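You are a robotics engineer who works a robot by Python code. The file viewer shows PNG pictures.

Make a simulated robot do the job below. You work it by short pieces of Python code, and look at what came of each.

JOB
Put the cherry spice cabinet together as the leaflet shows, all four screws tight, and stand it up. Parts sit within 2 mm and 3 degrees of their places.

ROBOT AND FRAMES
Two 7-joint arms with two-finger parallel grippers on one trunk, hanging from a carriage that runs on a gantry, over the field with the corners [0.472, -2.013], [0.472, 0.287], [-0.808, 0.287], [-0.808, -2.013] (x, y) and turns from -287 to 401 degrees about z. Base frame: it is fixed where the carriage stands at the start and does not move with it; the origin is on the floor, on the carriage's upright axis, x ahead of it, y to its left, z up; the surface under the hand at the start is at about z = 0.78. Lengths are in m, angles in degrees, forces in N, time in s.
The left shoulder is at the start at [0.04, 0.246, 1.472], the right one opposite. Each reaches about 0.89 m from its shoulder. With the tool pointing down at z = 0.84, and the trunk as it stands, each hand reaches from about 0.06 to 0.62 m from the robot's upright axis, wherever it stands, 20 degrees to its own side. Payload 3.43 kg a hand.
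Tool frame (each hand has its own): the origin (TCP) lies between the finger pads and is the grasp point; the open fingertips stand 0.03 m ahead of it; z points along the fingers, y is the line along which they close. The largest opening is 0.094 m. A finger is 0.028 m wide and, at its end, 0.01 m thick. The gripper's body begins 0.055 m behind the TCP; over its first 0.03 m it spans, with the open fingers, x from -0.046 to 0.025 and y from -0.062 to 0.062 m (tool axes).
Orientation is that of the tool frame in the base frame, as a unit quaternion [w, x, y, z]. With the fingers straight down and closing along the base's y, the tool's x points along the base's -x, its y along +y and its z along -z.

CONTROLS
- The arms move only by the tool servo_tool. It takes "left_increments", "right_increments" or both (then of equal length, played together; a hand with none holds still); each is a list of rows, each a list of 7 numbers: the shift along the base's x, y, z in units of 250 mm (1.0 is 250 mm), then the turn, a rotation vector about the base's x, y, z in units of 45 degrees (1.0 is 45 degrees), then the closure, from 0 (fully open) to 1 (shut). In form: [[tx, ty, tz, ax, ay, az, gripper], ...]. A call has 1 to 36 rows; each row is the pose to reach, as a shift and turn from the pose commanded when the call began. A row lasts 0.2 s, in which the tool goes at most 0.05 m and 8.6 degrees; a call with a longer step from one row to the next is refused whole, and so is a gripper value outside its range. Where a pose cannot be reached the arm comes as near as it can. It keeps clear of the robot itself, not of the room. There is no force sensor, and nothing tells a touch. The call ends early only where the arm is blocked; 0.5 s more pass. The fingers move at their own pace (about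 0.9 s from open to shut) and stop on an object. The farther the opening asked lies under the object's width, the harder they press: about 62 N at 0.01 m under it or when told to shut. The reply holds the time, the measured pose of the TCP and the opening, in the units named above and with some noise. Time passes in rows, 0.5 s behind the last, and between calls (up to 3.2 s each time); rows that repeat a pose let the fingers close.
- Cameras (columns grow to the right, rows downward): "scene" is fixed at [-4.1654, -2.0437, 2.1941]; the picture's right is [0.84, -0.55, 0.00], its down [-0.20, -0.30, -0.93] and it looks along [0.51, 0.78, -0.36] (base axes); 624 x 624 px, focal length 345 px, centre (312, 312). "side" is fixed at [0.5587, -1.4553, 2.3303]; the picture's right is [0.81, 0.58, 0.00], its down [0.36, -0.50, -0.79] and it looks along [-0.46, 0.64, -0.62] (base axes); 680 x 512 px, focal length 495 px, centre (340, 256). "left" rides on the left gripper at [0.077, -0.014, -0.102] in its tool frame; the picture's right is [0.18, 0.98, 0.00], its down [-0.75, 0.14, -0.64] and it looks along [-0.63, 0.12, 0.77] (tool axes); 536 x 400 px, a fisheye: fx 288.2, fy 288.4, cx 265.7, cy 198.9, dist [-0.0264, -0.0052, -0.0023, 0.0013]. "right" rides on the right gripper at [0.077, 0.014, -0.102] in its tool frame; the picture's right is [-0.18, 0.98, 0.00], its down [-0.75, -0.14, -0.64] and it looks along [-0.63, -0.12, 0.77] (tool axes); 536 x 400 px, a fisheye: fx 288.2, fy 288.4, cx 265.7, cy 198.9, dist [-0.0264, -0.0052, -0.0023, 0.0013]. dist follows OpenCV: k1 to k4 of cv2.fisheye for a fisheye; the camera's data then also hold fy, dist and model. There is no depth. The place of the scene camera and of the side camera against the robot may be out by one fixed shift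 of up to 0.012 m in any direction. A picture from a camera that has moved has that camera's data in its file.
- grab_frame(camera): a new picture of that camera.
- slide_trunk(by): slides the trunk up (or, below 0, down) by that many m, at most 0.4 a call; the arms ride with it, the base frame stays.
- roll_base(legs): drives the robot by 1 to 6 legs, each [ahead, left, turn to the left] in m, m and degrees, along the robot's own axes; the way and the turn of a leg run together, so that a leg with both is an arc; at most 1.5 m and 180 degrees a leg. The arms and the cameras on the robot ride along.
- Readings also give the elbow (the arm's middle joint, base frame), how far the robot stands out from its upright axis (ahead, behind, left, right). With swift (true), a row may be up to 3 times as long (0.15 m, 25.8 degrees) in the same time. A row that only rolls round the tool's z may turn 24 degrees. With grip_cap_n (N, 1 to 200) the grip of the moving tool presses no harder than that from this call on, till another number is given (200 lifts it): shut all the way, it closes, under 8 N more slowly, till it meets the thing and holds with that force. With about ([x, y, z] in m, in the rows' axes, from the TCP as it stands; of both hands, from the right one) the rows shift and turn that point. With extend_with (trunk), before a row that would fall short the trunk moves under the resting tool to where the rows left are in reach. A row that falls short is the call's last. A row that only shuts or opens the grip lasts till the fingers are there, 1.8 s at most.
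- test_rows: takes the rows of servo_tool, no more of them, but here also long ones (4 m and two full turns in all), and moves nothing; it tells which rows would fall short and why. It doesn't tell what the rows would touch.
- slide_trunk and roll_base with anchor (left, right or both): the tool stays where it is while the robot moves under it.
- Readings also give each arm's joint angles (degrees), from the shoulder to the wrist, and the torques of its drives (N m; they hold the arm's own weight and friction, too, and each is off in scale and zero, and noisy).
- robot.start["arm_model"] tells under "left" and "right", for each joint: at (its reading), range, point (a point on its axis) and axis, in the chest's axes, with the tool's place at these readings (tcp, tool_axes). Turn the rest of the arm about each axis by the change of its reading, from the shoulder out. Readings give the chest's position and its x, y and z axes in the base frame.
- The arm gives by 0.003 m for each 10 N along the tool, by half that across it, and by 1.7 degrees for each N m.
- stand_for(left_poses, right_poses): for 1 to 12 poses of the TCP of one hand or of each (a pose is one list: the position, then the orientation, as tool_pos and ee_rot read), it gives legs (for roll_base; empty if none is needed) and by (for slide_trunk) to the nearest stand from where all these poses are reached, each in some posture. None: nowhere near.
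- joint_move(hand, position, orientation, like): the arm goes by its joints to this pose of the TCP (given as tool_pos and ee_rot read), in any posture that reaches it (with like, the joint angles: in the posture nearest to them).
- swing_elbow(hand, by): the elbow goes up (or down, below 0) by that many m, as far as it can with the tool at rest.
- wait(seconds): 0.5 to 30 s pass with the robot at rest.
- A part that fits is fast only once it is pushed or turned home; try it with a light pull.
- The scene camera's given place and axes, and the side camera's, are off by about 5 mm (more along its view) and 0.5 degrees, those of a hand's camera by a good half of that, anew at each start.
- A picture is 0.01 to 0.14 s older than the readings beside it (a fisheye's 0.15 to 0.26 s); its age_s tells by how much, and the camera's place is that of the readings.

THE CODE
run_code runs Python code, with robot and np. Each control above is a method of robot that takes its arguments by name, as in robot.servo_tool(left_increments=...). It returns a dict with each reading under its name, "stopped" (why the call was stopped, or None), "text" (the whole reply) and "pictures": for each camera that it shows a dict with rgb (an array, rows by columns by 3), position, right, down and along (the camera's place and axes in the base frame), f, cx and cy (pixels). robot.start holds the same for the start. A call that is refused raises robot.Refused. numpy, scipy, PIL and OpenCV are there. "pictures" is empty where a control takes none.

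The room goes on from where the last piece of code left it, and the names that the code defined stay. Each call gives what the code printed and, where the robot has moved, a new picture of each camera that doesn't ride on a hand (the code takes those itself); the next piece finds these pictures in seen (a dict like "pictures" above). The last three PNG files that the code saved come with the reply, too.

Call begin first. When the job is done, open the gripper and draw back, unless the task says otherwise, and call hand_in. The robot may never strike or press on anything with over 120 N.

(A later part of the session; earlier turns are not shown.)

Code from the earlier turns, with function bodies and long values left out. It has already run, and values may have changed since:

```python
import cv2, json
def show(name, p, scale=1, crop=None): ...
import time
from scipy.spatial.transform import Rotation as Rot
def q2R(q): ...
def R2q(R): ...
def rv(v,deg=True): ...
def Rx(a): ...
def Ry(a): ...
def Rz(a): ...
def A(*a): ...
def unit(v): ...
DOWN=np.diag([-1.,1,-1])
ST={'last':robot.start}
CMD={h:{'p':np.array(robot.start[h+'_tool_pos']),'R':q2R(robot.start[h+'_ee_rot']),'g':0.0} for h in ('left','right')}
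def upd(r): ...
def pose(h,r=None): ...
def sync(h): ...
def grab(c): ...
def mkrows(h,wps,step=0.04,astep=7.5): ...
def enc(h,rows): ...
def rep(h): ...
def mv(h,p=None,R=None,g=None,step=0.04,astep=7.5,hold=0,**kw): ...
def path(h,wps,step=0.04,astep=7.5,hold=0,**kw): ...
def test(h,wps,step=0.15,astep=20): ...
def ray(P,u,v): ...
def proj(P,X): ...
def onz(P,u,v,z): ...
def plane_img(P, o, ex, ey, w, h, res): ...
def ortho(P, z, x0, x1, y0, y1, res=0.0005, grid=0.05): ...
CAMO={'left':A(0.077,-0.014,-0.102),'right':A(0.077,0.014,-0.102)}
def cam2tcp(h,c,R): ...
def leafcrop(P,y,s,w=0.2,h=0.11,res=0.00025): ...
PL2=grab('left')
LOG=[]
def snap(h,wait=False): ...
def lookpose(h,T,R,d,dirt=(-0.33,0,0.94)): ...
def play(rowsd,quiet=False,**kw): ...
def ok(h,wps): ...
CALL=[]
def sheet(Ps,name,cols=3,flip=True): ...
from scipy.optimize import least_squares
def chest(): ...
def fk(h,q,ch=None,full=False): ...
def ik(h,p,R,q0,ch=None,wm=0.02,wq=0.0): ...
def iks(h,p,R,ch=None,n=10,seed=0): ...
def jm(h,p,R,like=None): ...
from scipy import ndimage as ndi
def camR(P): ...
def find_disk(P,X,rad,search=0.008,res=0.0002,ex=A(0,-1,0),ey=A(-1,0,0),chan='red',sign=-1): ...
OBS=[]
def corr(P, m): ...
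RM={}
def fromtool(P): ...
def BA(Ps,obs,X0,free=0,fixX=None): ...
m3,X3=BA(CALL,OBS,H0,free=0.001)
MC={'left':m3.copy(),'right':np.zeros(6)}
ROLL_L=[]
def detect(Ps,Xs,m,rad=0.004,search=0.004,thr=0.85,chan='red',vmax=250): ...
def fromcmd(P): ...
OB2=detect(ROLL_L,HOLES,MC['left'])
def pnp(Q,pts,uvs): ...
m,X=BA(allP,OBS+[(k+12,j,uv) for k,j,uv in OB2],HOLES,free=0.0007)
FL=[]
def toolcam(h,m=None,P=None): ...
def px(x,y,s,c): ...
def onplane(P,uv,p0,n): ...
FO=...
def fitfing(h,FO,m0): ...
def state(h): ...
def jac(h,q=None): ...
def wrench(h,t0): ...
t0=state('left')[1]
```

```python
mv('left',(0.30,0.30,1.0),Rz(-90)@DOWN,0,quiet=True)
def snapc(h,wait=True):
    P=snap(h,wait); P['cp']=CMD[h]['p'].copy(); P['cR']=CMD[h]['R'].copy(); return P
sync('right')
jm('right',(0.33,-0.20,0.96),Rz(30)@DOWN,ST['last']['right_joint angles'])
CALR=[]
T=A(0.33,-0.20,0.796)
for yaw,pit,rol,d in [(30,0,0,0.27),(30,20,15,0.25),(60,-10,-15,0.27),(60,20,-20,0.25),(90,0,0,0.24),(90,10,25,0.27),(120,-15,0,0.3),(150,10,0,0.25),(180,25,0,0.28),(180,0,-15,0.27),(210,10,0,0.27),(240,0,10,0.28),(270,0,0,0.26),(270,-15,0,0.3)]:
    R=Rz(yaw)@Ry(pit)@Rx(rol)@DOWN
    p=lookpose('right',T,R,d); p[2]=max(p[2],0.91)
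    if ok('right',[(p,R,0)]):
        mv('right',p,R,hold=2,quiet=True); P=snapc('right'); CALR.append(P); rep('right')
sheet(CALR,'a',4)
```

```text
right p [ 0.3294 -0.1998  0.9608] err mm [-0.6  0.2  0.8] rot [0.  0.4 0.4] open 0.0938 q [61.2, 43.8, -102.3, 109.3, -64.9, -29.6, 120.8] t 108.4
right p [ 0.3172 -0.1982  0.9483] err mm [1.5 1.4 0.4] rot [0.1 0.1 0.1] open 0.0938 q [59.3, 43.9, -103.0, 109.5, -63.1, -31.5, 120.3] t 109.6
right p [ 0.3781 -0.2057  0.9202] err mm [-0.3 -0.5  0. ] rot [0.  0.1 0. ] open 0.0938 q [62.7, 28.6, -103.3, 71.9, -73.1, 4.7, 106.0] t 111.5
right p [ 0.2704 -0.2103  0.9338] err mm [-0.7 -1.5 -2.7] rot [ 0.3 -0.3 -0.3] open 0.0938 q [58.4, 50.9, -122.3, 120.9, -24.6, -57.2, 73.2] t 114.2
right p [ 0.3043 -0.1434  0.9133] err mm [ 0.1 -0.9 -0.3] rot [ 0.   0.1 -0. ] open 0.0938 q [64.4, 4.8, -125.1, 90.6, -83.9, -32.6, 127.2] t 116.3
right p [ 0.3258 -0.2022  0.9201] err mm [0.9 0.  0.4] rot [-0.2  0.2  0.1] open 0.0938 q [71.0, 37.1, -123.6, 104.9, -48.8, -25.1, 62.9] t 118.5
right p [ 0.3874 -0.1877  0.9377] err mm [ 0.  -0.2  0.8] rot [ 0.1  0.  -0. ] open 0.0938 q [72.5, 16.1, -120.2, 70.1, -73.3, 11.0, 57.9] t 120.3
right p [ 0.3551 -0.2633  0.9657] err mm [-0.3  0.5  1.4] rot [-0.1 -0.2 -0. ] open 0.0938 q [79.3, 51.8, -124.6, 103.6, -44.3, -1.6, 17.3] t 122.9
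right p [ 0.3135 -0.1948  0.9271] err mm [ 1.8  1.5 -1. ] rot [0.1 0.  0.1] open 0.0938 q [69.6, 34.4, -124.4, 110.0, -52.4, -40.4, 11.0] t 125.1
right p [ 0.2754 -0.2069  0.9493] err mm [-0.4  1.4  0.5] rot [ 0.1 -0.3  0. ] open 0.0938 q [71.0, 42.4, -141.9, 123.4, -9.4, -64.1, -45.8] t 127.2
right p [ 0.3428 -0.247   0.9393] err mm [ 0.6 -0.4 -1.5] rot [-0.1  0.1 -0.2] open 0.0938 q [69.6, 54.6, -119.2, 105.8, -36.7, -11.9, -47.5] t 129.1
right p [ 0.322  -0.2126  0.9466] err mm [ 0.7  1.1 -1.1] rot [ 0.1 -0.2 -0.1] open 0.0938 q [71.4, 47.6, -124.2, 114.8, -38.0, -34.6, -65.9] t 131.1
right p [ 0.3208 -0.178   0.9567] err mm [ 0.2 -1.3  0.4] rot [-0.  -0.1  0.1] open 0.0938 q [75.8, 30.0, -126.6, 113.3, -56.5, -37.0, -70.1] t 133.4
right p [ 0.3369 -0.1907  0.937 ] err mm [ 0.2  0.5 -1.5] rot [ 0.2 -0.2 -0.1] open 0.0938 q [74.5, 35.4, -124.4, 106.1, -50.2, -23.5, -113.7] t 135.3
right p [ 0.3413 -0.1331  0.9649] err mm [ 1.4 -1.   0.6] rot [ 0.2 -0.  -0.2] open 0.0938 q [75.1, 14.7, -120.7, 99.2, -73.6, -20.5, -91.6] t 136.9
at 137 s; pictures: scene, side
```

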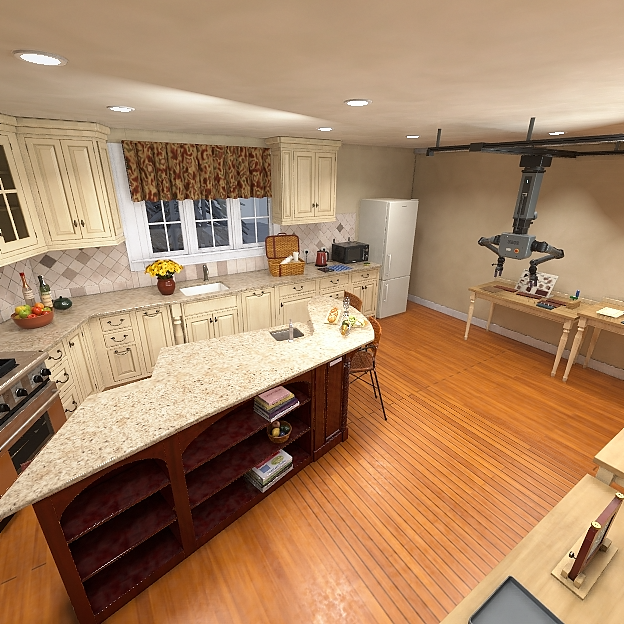

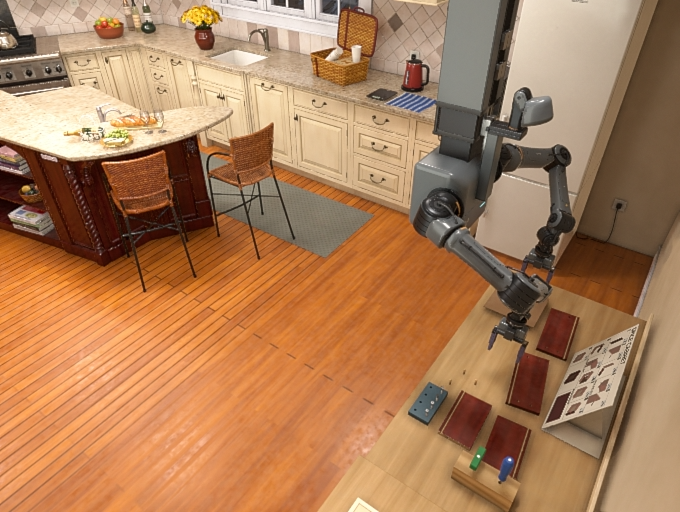

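View /workdir/runs/start0/a.png

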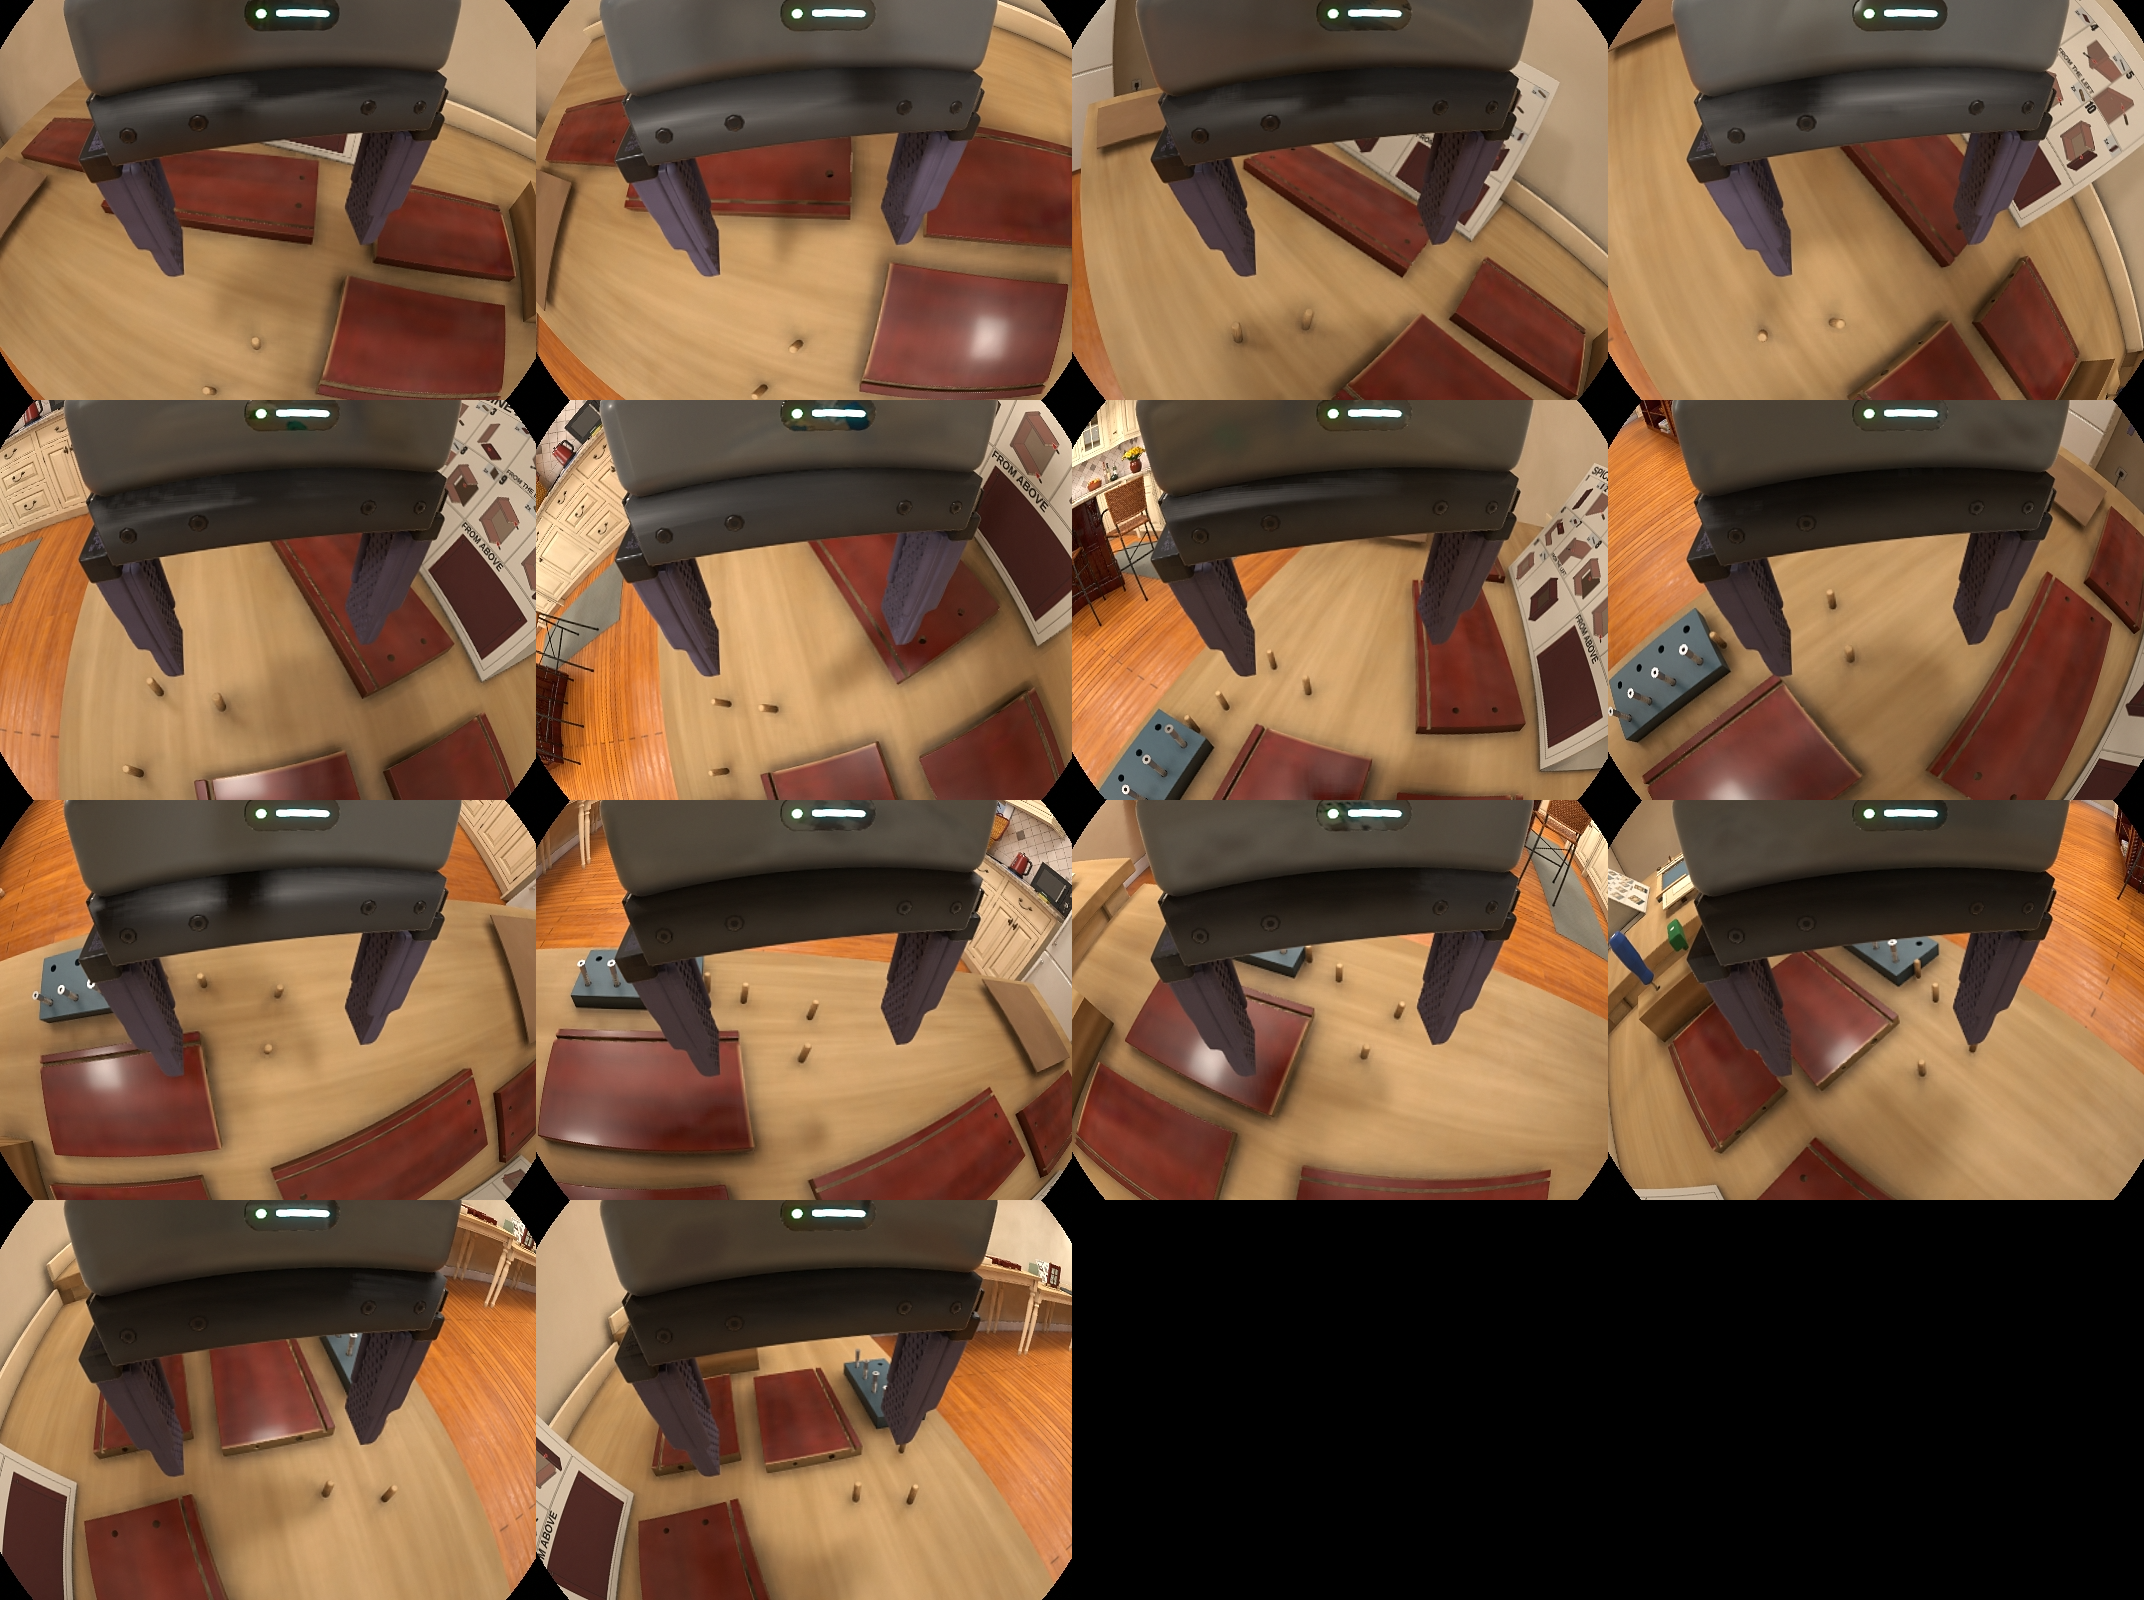

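```python
RM['right']=Rot.from_matrix([P['tR'].T@camR(P) for P in CALR]).mean().as_matrix()
def fused(P,usecmd=False):
    # average of the camera's data and the tool reading (and the commanded pose), before mount correction
    h=P['cam']; srcs=[P,fromtool(P)]+([fromcmd(P)] if usecmd and 'cp' in P else [])
    Q=dict(P); Q['position']=np.mean([s['position'] for s in srcs],0)
    Q['right'],Q['down'],Q['along']=Rot.from_matrix([camR(s) for s in srcs]).mean().as_matrix().T
    return Q
def cal(P,usecmd=False): return corr(fused(P,usecmd),MC[P['cam']])
def samp(P,uv):
    if 'f32' not in P: P['f32']=P['rgb'].astype(np.float32)
    uv=np.asarray(uv,np.float32)
    return cv2.remap(P['f32'],uv[...,0],uv[...,1],cv2.INTER_LINEAR,borderValue=0)
def redness(c): return (c[...,0]-c[...,1])/(c[...,0]+c[...,1]+10)
# box: local x along length, y along width (groove at +y), z thickness (groove face at +z)
def box_edges(dims,R,t,cpos,redends=True):
    hd=np.array(dims)/2; c=R.T@(cpos-t); out=[]
    def on(ax,s): return (s*c[ax]>hd[ax]) and (redends or ax!=0)
    for ax in range(3):
        a,b=[i for i in range(3) if i!=ax]
        for sa in(-1,1):
            for sb in(-1,1):
                if on(a,sa)!=on(b,sb):
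                    s=np.zeros(3); s[a]=sa; s[b]=sb
                    inn=np.zeros(3)
                    if on(a,sa): inn[b]=-sb
                    else: inn[a]=-sa
                    out.append((ax,s,inn))
    return out
def edge_obs(P,dims,R,t,redends=True,rng=4,sp=0.006,vmax=400,skip=None,thr=0.09):
    obs=[]; hd=np.array(dims)/2
    for ax,s,inn in box_edges(dims,R,t,P['position'],redends):
        if skip and skip(ax,s): continue
        n=max(1,int((dims[ax]-0.006)/sp)); u=(np.arange(n)+.5)/n*2-1; u=u*(1-0.003/hd[ax])
        S=np.tile(s,(n,1)); S[:,ax]=u; X=t+(S*hd)@R.T
        uv=proj(P,X); tg=proj(P,X+R[:,ax]*0.001)-uv; tg/=np.linalg.norm(tg,axis=1)[:,None]; nr=np.c_[-tg[:,1],tg[:,0]]
        nr*=np.sign(np.sum(nr*(proj(P,X+R@inn*0.001)-uv),1))[:,None]*-1   # outward
        k=np.arange(-rng-3,rng+3.01,0.25)
        pr=np.mean([samp(P,uv[:,None]+k[None,:,None]*nr[:,None]+d*tg[:,None]) for d in(-1.5,-.5,.5,1.5)],0)
        rd=redness(pr)
        for i in range(n):
            if not(6<uv[i,0]<P['rgb'].shape[1]-6 and 5<uv[i,1]<min(vmax,P['rgb'].shape[0]-5)) or (P.get('model')=='fisheye' and np.hypot(uv[i,0]-266,uv[i,1]-199)>275): continue
            g=rd[i,4:-20]-rd[i,20:-4]; j=np.argmax(ndi.gaussian_filter1d(-np.gradient(rd[i]),2)[12:-12])+12
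            ci=pr[i,j-10:j-7].mean(0); co=pr[i,j+8:j+11].mean(0)
            if redness(ci)<0.27 or redness(ci)-redness(co)<thr or co[2]>0.8*co[0]+4: continue
            d=co-ci
            if np.linalg.norm(d)<22: continue
            a=np.clip((pr[i,j-8:j+9]-ci)@d/(d@d),0,1); off=k[j+8]+0.125-a.sum()*0.25
            obs.append((S[i],uv[i]+off*nr[i],nr[i]))
    return obs
def eres(P,dims,R,t,o):
    S,uv,nr=o; return np.sum((proj(P,t+(S*np.array(dims)/2)@R.T)-uv)*nr,1)
def pack(o): return tuple(np.array(x) for x in zip(*o))
def drawbox(P,dims,R,t,im=None,s=1,col=(0,255,0),off=(0,0)):
    hd=np.array(dims)/2
    for ax in range(3):
        a,b=[i for i in range(3) if i!=ax]
        for sa in(-1,1):
            for sb in(-1,1):
                S=np.zeros((20,3)); S[:,a]=sa; S[:,b]=sb; S[:,ax]=np.linspace(-1,1,20)
                uv=(proj(P,t+(S*hd)@R.T)-off+.5)*s-.5
                cv2.polylines(im,[np.round(uv*8).astype(np.int32)],False,col,1,cv2.LINE_AA,3)
    return im
show('a',np.hstack([ortho(cal(CALR[i]),0.796,0.12,0.56,-0.5,-0.1,0.0008) for i in (0,9)]))
```

```text
at 137 s; pictures: a.png
```

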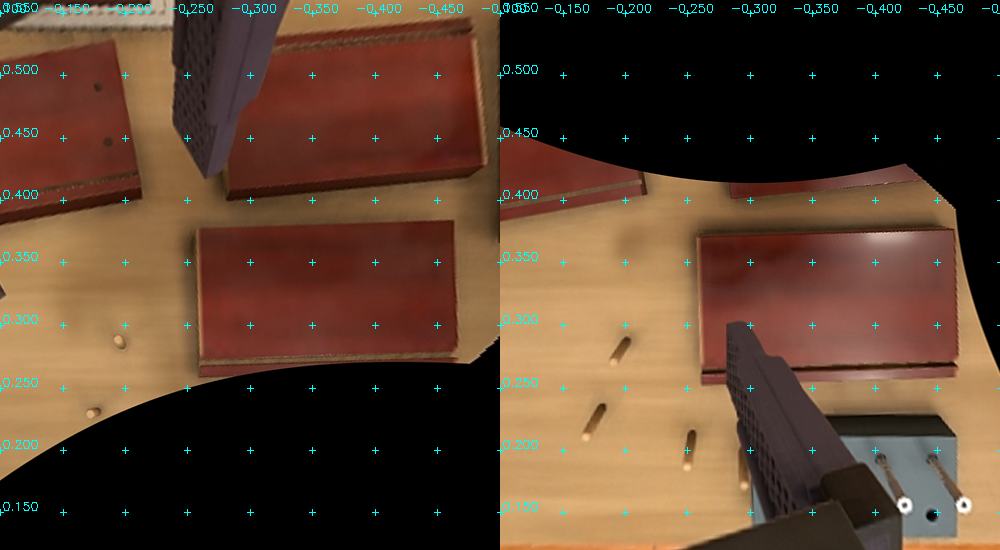

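```python
PAN={'A':[0.461,0.250,-85.3],'B':[0.4425,-0.0725,100.3],'C':[0.319,-0.362,91.8],'D':[0.477,-0.381,-85.]}
DIM=dict(LS=0.266,LT=0.207,W=0.12,T=0.016,top=0.796)
def panel(n,PAN=None,D=None):
    D=D or DIM; x,y,a=(PAN or globals()['PAN'])[n]
    return (D['LS'] if n in 'AB' else D['LT'],D['W'],D['T']),Rz(a),A(x,y,D['top']-D['T']/2)
ALLP=CALL+ROLL_L+CALR
F0=[fused(P,True) for P in ALLP]
HO=OBS+[(k+12,j,uv) for k,j,uv in OB2]
HX=X.copy(); SH=np.zeros((len(ALLP),6))
def cam_k(k,MCx,SHx):
    Q=corr(F0[k],MCx[ALLP[k]['cam']]); Q['position']=Q['position']+SHx[k,:3]
    Q['right'],Q['down'],Q['along']=(Rot.from_rotvec(SHx[k,3:]).as_matrix()@camR(Q)).T; return Q
from scipy.sparse import lil_matrix
for it,rng in enumerate([7,4,3]):
    Qs=[cam_k(k,MC,SH) for k in range(len(ALLP))]
    EO=[]
    for k,Q in enumerate(Qs):
        for n in PAN:
            o=edge_obs(Q,*panel(n),redends=n in 'AB',rng=rng,vmax=255,sp=0.012)
            if len(o)>2: EO.append((k,n,pack(o)))
    HO2=HO+[(k+21,j,uv) for k,j,uv in detect(Qs[21:],HX,np.zeros(6),search=0.005)]
    def unpack(x):
        return {'left':x[:6],'right':x[6:12]},{n:x[12+3*i:15+3*i]*[1,1,100] for i,n in enumerate('ABCD')},dict(zip(DIM,x[24:29])),np.c_[x[29:45].reshape(8,2),np.full(8,x[28])],x[45:].reshape(-1,6)
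    def f(x):
        M,PN,D,H,S=unpack(x); Qs=[cam_k(k,M,S) for k in range(len(ALLP))]
        return np.concatenate([eres(Qs[k],*panel(n,PN,D),o)*0.5 for k,n,o in EO]+[proj(Qs[k],H[j])-uv for k,j,uv in HO2]+[(S/np.r_[[0.0005]*3,[0.0015]*3]*0.15).ravel()])
    x0=np.r_[MC['left'],MC['right'],np.concatenate([np.array(PAN[n])/[1,1,100] for n in 'ABCD']),list(DIM.values()),HX[:,:2].ravel(),SH.ravel()]
    rk=np.concatenate([np.full(len(o[0]),k) for k,n,o in EO]+[[k,k] for k,j,uv in HO2]+[np.repeat(np.arange(len(ALLP)),6)])
    sp=np.zeros((len(rk),len(x0)),bool); sp[:,:45]=True
    for k in range(len(ALLP)): sp[rk==k,45+6*k:51+6*k]=True
    from scipy.optimize._numdiff import approx_derivative
    t0=time.time()
    s=least_squares(f,x0,jac=lambda x:approx_derivative(f,x,method='2-point',abs_step=1e-6,sparsity=sp).toarray(),loss='cauchy',f_scale=0.3,x_scale=0.001,max_nfev=12)
    MC,PAN,DIM,HX,SH=unpack(s.x)
    print(it,len(rk),'med',np.median(np.abs(s.fun)),time.time()-t0,DIM)
sd=np.sqrt(np.diag(np.linalg.inv(s.jac.T@s.jac)))*0.15
for h in MC: print(h,MC[h][:3]*1000,np.degrees(MC[h][3:]),'cam in tool',CAMO[h]+RM[h]@MC[h][:3])
print(sd[:12]*1000,sd[24:29]*1000); print(PAN); print('shift sd',SH.std(0)*1000)
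for n,js in (('A',range(4)),('B',range(4,8))):
    d,R,t=panel(n); print(n,np.round((HX[list(js)]-t)@R*1000,1).tolist())
```

```text
0 2678 med 0.07127584318024151 9.157580375671387 {'LS': np.float64(0.26948500001025333), 'LT': np.float64(0.20424477181819573), 'W': np.float64(0.11935271308794115), 'T': np.float64(0.01594848938464636), 'top': np.float64(0.795983261694422)}
1 2712 med 0.06389578307786958 13.671278715133667 {'LS': np.float64(0.2694316094738861), 'LT': np.float64(0.20438112589681062), 'W': np.float64(0.1193203322388427), 'T': np.float64(0.01609167875381205), 'top': np.float64(0.7961782752254665)}
2 2702 med 0.062278590449060256 8.173779249191284 {'LS': np.float64(0.2694811140572385), 'LT': np.float64(0.20440506036996986), 'W': np.float64(0.11934525056843141), 'T': np.float64(0.016087333982712105), 'top': np.float64(0.7961195066395843)}
left [2.3015 1.6055 2.9422] [-0.0826 -0.1845 -0.0065] cam in tool [ 0.0744 -0.0112 -0.1008]
right [ 0.2723 -2.8129 -3.7033] [0.0116 0.064  0.1321] cam in tool [ 0.0814  0.0151 -0.103 ]
[0.1624 0.3161 0.4407 0.7573 0.5698 0.7992 0.2521 0.3607 0.4476 0.7839 0.7629 0.8225] [0.2106 0.3161 0.1005 0.0903 0.4588]
{'A': array([  0.4608,   0.2473, -85.2267]), 'B': array([  0.4426,  -0.0712, 100.4119]), 'C': array([ 0.3176, -0.3652, 91.7393]), 'D': array([  0.4747,  -0.3815, -84.463 ])}
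shift sd [0.5558 0.3397 0.4655 1.1354 1.3268 1.3133]
A [[-114.7, 19.7, 8.0], [-114.8, -25.2, 8.0], [114.9, 19.7, 8.0], [114.9, -25.1, 8.0]]
B [[115.0, -24.7, 8.0], [115.0, 20.1, 8.0], [-114.9, -24.7, 8.0], [-114.9, 20.4, 8.0]]
at 137 s; pictures: none, as the robot has not moved
```

```python
DIM.update(LS=0.27,LT=0.2052,W=0.12,T=0.016,top=0.796)
mv('right',(0.30,-0.30,1.02),Rz(180)@DOWN,quiet=True)
mv('right',(0.21,-0.34,0.92),Rz(180)@Ry(5)@DOWN,hold=1); S1=snapc('right')
mv('right',(0.25,-0.30,0.92),Rz(180)@Ry(-15)@DOWN,hold=1); S2=snapc('right')
mv('right',(0.36,-0.37,1.02),Rz(230)@DOWN,quiet=True)
mv('right',(0.44,-0.40,1.0),Rz(270)@Ry(-25)@DOWN,hold=1); S3=snapc('right')
mv('left',(0.26,0.14,0.90),Rz(-90)@DOWN,quiet=True)
mv('left',(0.26,0.12,0.87),Rz(-270)@DOWN,quiet=True,astep=12)
mv('left',(0.26,0.13,0.84),Rz(-270)@Ry(-30)@DOWN,hold=1); S4=snapc('left')
show('a',np.hstack([S1['rgb'][:260,100:460],S2['rgb'][:260,100:460]])[::-1,::-1],2)
show('b',S3['rgb'][::-1,::-1][130:],2); show('c',S4['rgb'][::-1,::-1][130:],2)
```

```text
right p [ 0.2113 -0.3413  0.9187] err mm [ 1.3 -1.3 -1.3] rot [-0.2 -0.2 -0. ] open 0.0938 q [57.5, 71.1, -123.5, 118.9, -26.0, -38.3, -62.2] t 141.2
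right p [ 0.2481 -0.2996  0.9192] err mm [-1.9  0.4 -0.8] rot [ 0.2 -0.1 -0.1] open 0.0938 q [64.9, 53.4, -118.2, 106.6, -56.1, -15.4, -39.9] t 142.8
right p [ 0.4396 -0.3982  0.9987] err mm [-0.4  1.8 -1.3] rot [-0.2  0.   0. ] open 0.0938 q [84.0, 42.4, -125.6, 90.9, -70.1, -21.1, -127.3] t 147.1
Traceback (most recent call last):
  File "code23", line 9, in <module>
    mv('left',(0.26,0.12,0.87),Rz(-270)@DOWN,quiet=True,astep=12)
    ~~^^^^^^^^^^^^^^^^^^^^^^^^^^^^^^^^^^^^^^^^^^^^^^^^^^^^^^^^^^^
  File "code2", line 73, in mv
    return play({h:rows},**kw)
  File "code10", line 12, in play
    r=upd(robot.servo_tool(**{h+'_increments':enc(h,v) for h,v in ch.items()},**kw))
          ~~~~~~~~~~~~~~~~^^^^^^^^^^^^^^^^^^^^^^^^^^^^^^^^^^^^^^^^^^^^^^^^^^^^^^^^^
Refused: row 1 steps farther than a row can; nothing moved
at 149 s; pictures: scene, side
```

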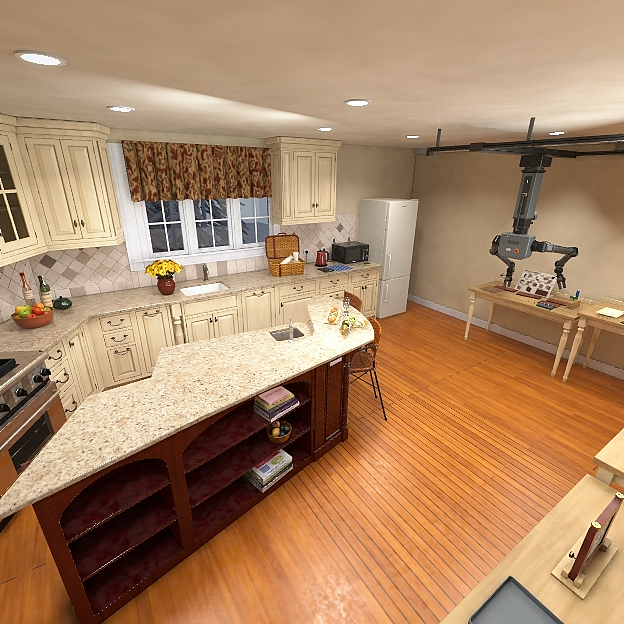

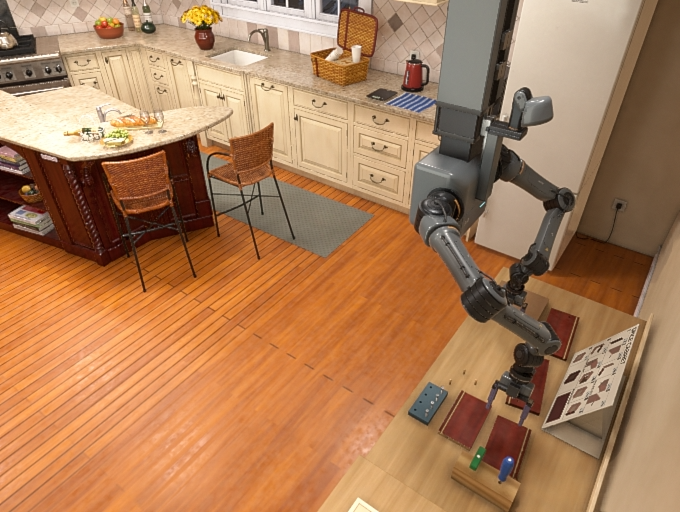

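```python
path('left',[((0.26,0.12,0.88),Rz(-180)@DOWN,0),((0.26,0.12,0.87),Rz(-270)@DOWN,0)],quiet=True)
w=[((0.26,0.13,0.835),Rz(-270)@Ry(-35)@DOWN,0)]
if ok('left',w): path('left',w,hold=1)
S4=snapc('left')
show('a',np.hstack([S1['rgb'][:260,100:460],S2['rgb'][:260,100:460]])[::-1,::-1],2)
show('b',S3['rgb'][::-1,::-1][130:],2); show('c',S4['rgb'][::-1,::-1][130:],2)
```

```text
left p [0.2607 0.1295 0.8359] err mm [ 0.7 -0.5  0.9] rot [-0.2 -0.3  0.2] open 0.0937 q [51.0, -6.1, -128.0, 64.0, -82.9, -26.8, -89.1] t 155.8
at 156 s; pictures: scene, side, a.png, b.png, c.png
```

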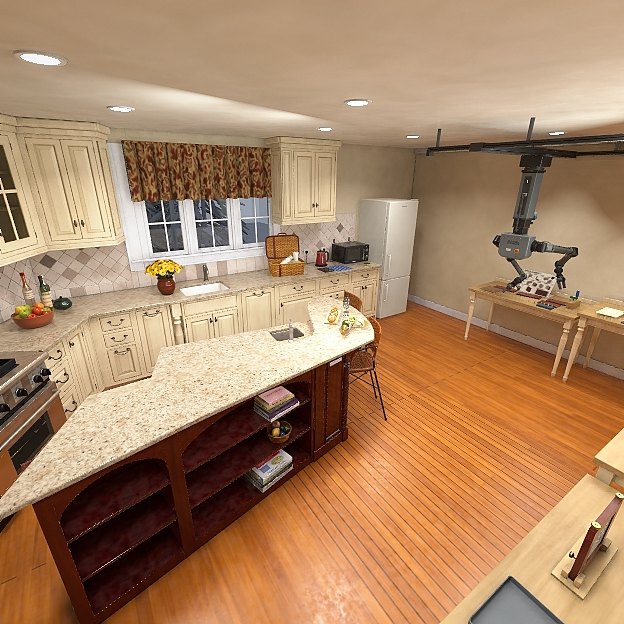

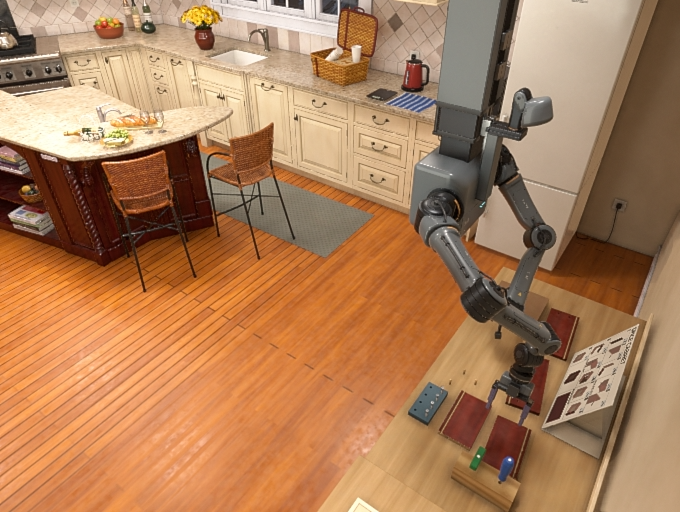

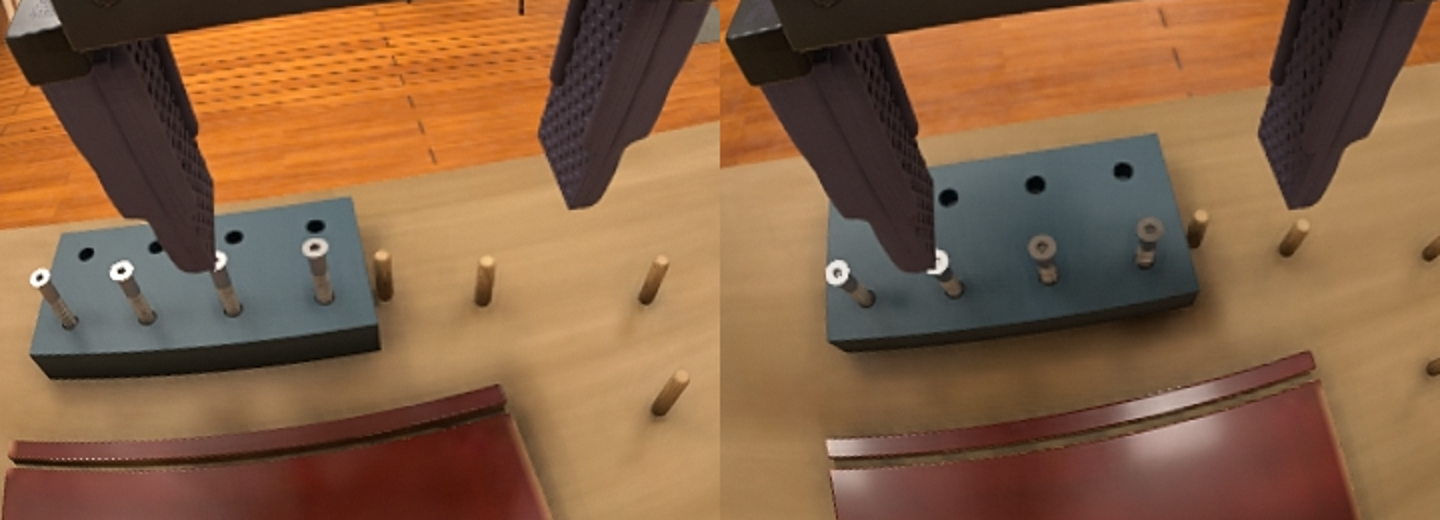

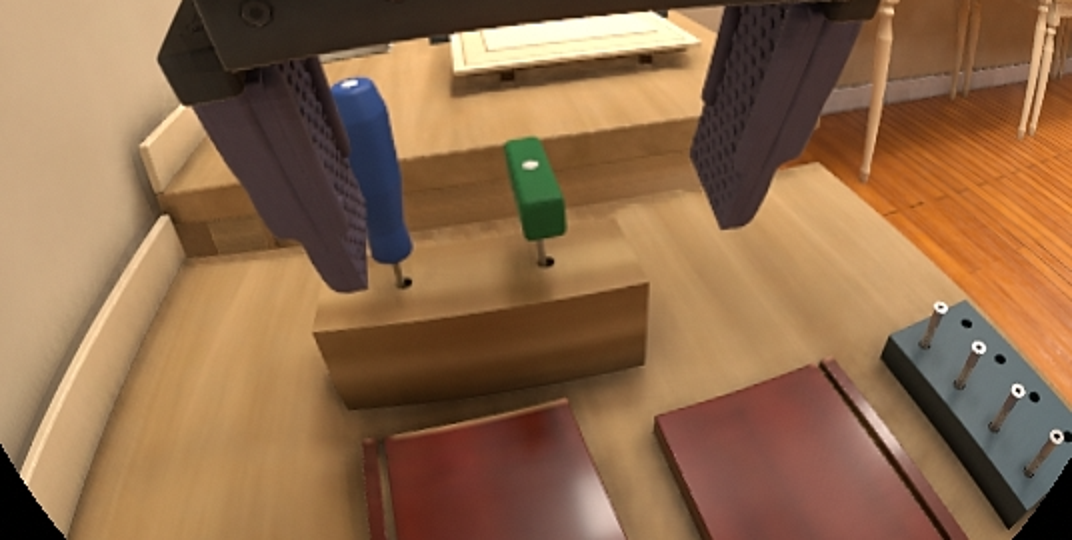

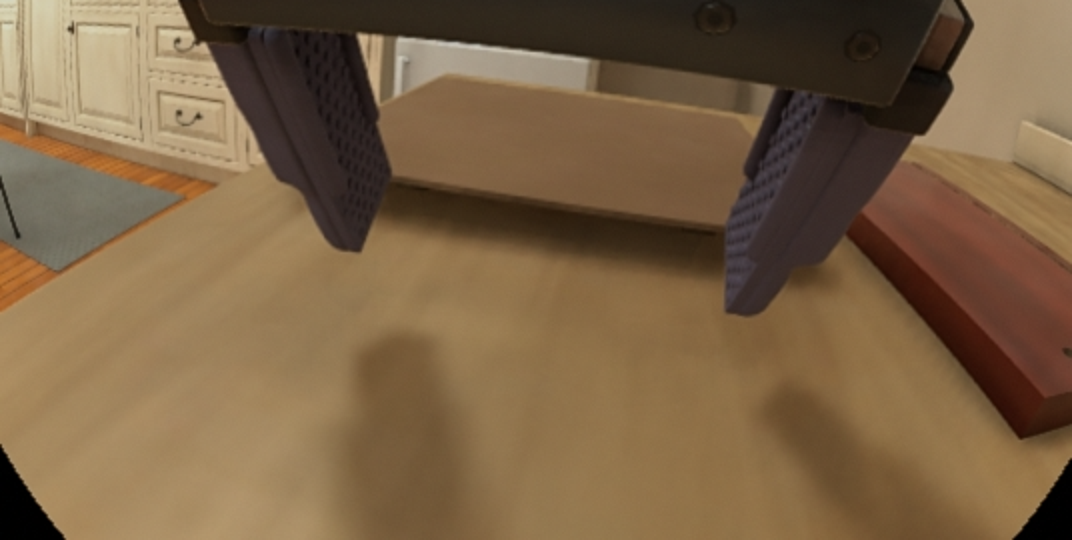

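```python
def tri(views):
    M=np.zeros((3,3)); b=np.zeros(3)
    for P,uv in views:
        d=ray(P,*uv); N=np.eye(3)-np.outer(d,d); M+=N; b+=N@P['position']
    X=np.linalg.solve(M,b); return X,[round(float(np.linalg.norm(proj(P,X)-uv)),1) for P,uv in views]
def cp(x,y):
    c=719-((x+.5)/2-.5); r=259-((y+.5)/2-.5)
    return (cal(S2,1),A(100+c-360,r)) if c>=360 else (cal(S1,1),A(100+c,r))
for n,a,b in [('d0',(382,255),(1203,214)),('d1',(487,260),(1303,223)),('s0',(40,278),(838,272)),('s1',(122,270),(938,261)),('s3',(316,247),(1151,229)),('h2',(234,237),(1035,184)),('h3',(316,226),(1122,171))]:
    print(n,*tri([cp(*a),cp(*b)]))
for a in [(385,298),(483,303),(645,301),(659,413)]:
    P,uv=cp(*a); print('dowel foot',onz(P,*uv,0.78))
for a in [(382,255), (487,260), (661,260), (682,374)]:
    P,uv=cp(*a); print('dowel top',onz(P,*uv,0.81))
show('a',np.hstack([ortho(cal(P),0.80,0.08,0.42,0.17,0.50,0.0005) for P in (PL2|{'cam':'left','tp':A(0.2197,0.2837,0.9986),'tR':Ry(9.87)@DOWN},LOG[3])]))
```

```text
d0 [ 0.1883 -0.2948  0.8093] [1.6, 1.7]
d1 [ 0.2015 -0.2515  0.8084] [1.3, 1.2]
s0 [ 0.2008 -0.443   0.8331] [1.2, 1.4]
s1 [ 0.2016 -0.4016  0.8349] [1.5, 1.6]
s3 [ 0.201  -0.322   0.8339] [1.1, 1.2]
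h2 [ 0.1562 -0.3627  0.801 ] [1.0, 1.1]
h3 [ 0.1558 -0.3225  0.8002] [0.7, 0.8]
dowel foot [ 0.1908 -0.2965  0.78  ]
dowel foot [ 0.2045 -0.2528  0.78  ]
dowel foot [ 0.2271 -0.1766  0.78  ]
dowel foot [ 0.2847 -0.1976  0.78  ]
dowel top [ 0.19   -0.2961  0.81  ]
dowel top [ 0.2035 -0.253   0.81  ]
dowel top [ 0.2267 -0.1773  0.81  ]
dowel top [ 0.2825 -0.1972  0.81  ]
at 156 s; pictures: a.png
```

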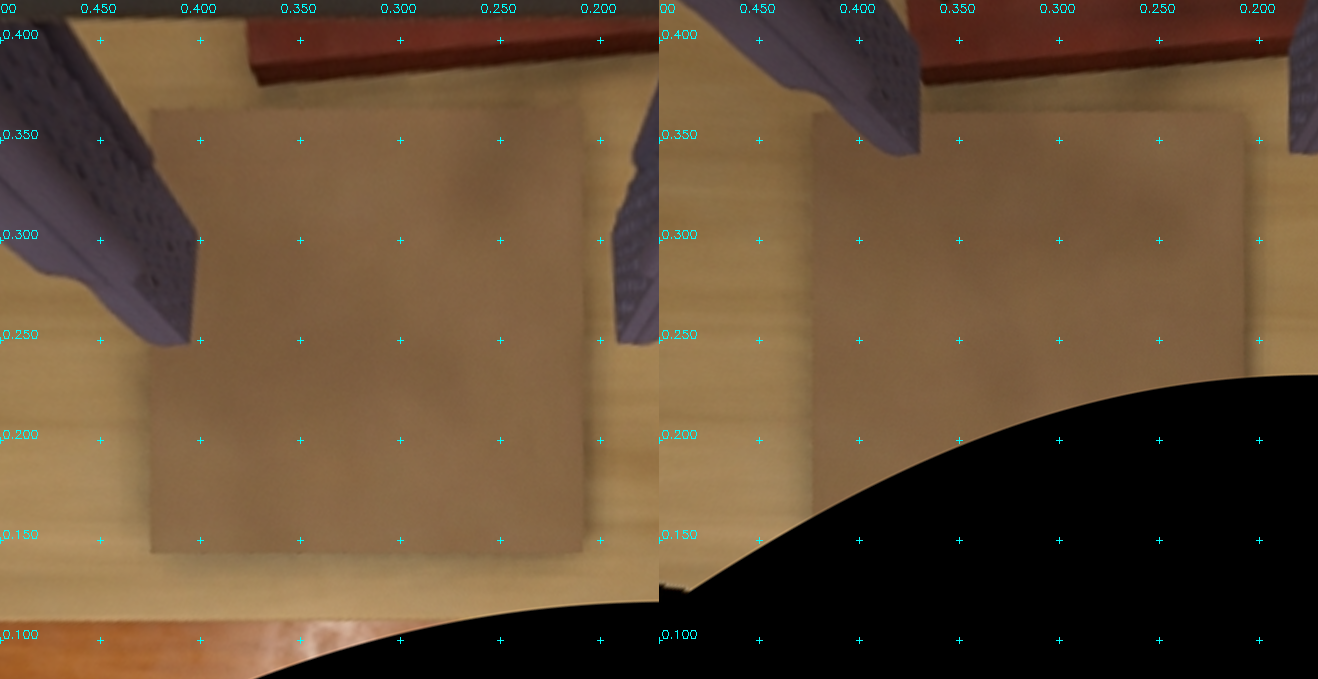

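```python
path('left',[((0.26,0.12,0.90),Rz(-270)@DOWN,0),((0.28,0.2,0.98),Rz(-180)@DOWN,0),((0.30,0.28,1.0),Rz(-100)@DOWN,0)],quiet=True)
F0R=np.array([[0,0,1],[0,-1,0],[1,0,0]],float).T
def FWD(a): return Rx(a)@F0R
print(F0R)
ch0=(A(0,0,0),np.eye(3))
for rel in [(0.55,0.15,-0.40),(0.65,0.15,-0.30),(0.60,0.3,-0.45),(0.6,0.0,-0.3)]:
    print(rel)
    for phi in (90,0,180):
        print('  ',phi,[(np.round(q).astype(int).tolist(),round(m)) for q,m,e in iks('left',rel,FWD(phi),ch0,n=8)])
```

```text
[[ 0.  0.  1.]
 [ 0. -1.  0.]
 [ 1.  0.  0.]]
(0.55, 0.15, -0.4)
   90 [([-1, 14, -37, 92, 37, 0, 103], 37), ([78, 5, -147, 87, -66, -101, -57], 0)]
   0 [([16, 27, -67, 89, 59, -13, -151], 21), ([-11, -10, -7, 94, 5, 7, 170], 2)]
   180 [([2, 18, -44, 91, 43, -3, 17], 41), ([78, 5, -147, 87, -66, -101, -147], 0)]
(0.65, 0.15, -0.3)
   90 [([15, 15, -37, 92, 33, -16, 104], 38)]
   0 [([35, 30, -72, 89, 52, -29, -144], 28), ([48, 32, -92, 88, 59, -38, -134], 25), ([28, 26, -60, 90, 47, -25, -151], 21), ([5, -10, -7, 93, 8, -9, 170], 2)]
   180 [([16, 17, -40, 92, 35, -17, 16], 40), ([27, 26, -59, 90, 47, -24, 29], 37)]
(0.6, 0.3, -0.45)
   90 [([0, 14, -11, 77, 11, 13, 106], 37), ([52, -23, 129, 63, -74, -45, 17], 0)]
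   0 [([15, 34, -56, 72, 46, -1, -132], 38), ([23, 37, -71, 71, 53, -7, -125], 31), ([5, -12, 32, 75, -31, 8, 160], 11)]
   180 [([4, 24, -29, 76, 28, 9, 31], 47), ([10, 31, -45, 74, 39, 4, 41], 45), ([0, 15, -13, 77, 13, 12, 18], 38)]
(0.6, 0.0, -0.3)
   90 [([18, 1, -54, 86, 53, -15, 95], 24), ([89, -2, -133, 87, -44, -90, -93], 14)]
   0 [([89, -2, -133, 88, -41, -90, -6], 14), ([34, 9, -79, 82, 68, -31, -160], 12), ([5, -12, -33, 89, 34, -4, 169], 3), ([75, 1, -142, 78, 84, -80, -121], 0)]
   180 [([20, 3, -57, 85, 55, -17, 7], 26), ([87, -6, -132, 83, -66, -88, -162], 10)]
at 162 s; pictures: scene, side
```

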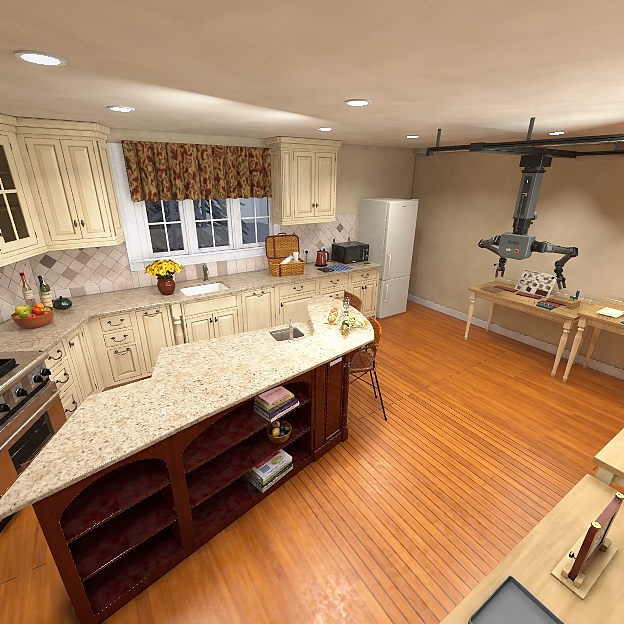

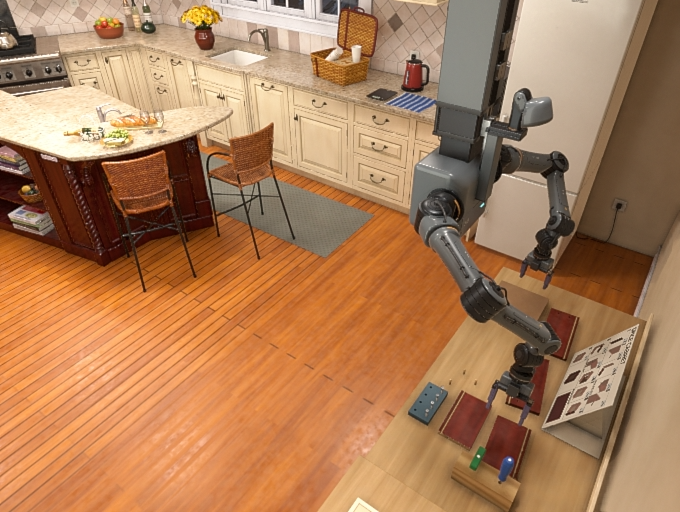

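```python
def base(): return np.array(ST['last']['robot x, y, heading'])
def goto(x,y,hd=0,anchor=None):
    b=base(); d=Rz(-b[2])@A(x-b[0],y-b[1],0)
    kw={'anchor':anchor} if anchor else {}
    r=upd(robot.roll_base(legs=[[float(d[0]),float(d[1]),float(hd-b[2]) if abs(hd-b[2])>0.6 else 0.0]],**kw))
    if r['stopped']: print('STOPPED',r['stopped'])
    upd(robot.wait(seconds=0.5))
    for h in CMD: sync(h)
    print('base',base(),'chest',ST['last']['chest position'],[ (h,pose(h)[0]) for h in CMD])
    if r['stopped']: raise RuntimeError('stopped')
def trunk(by,anchor=None):
    kw={'anchor':anchor} if anchor else {}
    r=upd(robot.slide_trunk(by=float(by),**kw))
    if r['stopped']: print('STOPPED',r['stopped'])
    upd(robot.wait(seconds=0.5))
    for h in CMD: sync(h)
    print('chest',ST['last']['chest position'],[ (h,pose(h)[0]) for h in CMD])
    if r['stopped']: raise RuntimeError('stopped')
def G(w): return float(np.clip(1-w/0.0942,0,1))
path('right',[((0.33,-0.30,1.08),Rz(180)@DOWN,0),((0.25,-0.36,1.08),Rz(110)@DOWN,0)],quiet=True)
mv('left',(0.28,0.28,1.08),Rz(-100)@DOWN,quiet=True)
trunk(-0.08); goto(0.04,0.2)
DW=[A(0.2835,-0.1972,0.81),A(0.2268,-0.177,0.81),A(0.2035,-0.2527,0.81),A(0.190,-0.296,0.81)]
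jm('right',DW[0]+[0,0,0.12],Rz(90)@DOWN,ST['last']['right_joint angles'])
mv('right',DW[0]+[0,0,0.05],g=G(0.04),hold=2)
P=snapc('right'); Q=cal(P)
def zoom(Q,X,half=30,s=6,marks=()):
    uv=proj(Q,np.array(X)); x0,y0=int(round(uv[0]))-half,int(round(uv[1]))-half
    M=np.array([[s,0,-x0*s+(s-1)/2],[0,s,-y0*s+(s-1)/2]],float)
    im=cv2.warpAffine(np.ascontiguousarray(Q['rgb']),M,(2*half*s,2*half*s),flags=cv2.INTER_CUBIC)
    for m in marks:
        pts=(proj(Q,np.atleast_2d(m))-[x0,y0])*s+(s-1)/2
        if len(pts)==1: cv2.drawMarker(im,tuple(np.round(pts[0]).astype(int).tolist()),(0,255,255),cv2.MARKER_CROSS,8,1)
        else:
            for p in pts: cv2.circle(im,tuple(np.round(p*8).astype(int).tolist()),6,(0,255,0),-1,cv2.LINE_AA,3)
    return im
def circ(c,r,ax=A(0,0,1),n=16):
    ax=unit(ax); u=unit(np.cross(ax,[1,0,0] if abs(ax[0])<.9 else [0,1,0])); v=np.cross(ax,u); a=np.arange(n)*2*np.pi/n
    return np.array(c)+r*(np.cos(a)[:,None]*u+np.sin(a)[:,None]*v)
show('a',np.hstack([zoom(Q,DW[0]-[0,0,.015],40,6,[circ(DW[0],.004),circ(DW[0]-[0,0,.03],.004)]),zoom(Q,DW[0]-[0,0,.015],40,6)]))
```

```text
chest [-0.0007, -0.0007, 1.3926] [('left', array([0.2791, 0.2823, 0.999 ])), ('right', array([ 0.2488, -0.3588,  1.0014]))]
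base [ 0.0416  0.1992 -0.1   ] chest [0.0407, 0.1991, 1.3921] [('left', array([0.3193, 0.4811, 0.999 ])), ('right', array([ 0.2889, -0.1599,  1.0013]))]
right p [ 0.284  -0.1968  0.929 ] err mm [ 0.5  0.4 -1. ] rot [0.2 0.1 0.1] open 0.0938 q [72.3, 84.4, -116.1, 124.6, -52.6, -24.4, 31.9] t 173.8
right p [ 0.2816 -0.1962  0.8633] err mm [-1.9  1.   3.3] rot [-0.2 -0.3  0.2] open 0.0401 q [63.8, 76.5, -119.0, 115.1, -39.8, -26.0, 27.7] t 174.9
at 175 s; pictures: scene, side, a.png
```

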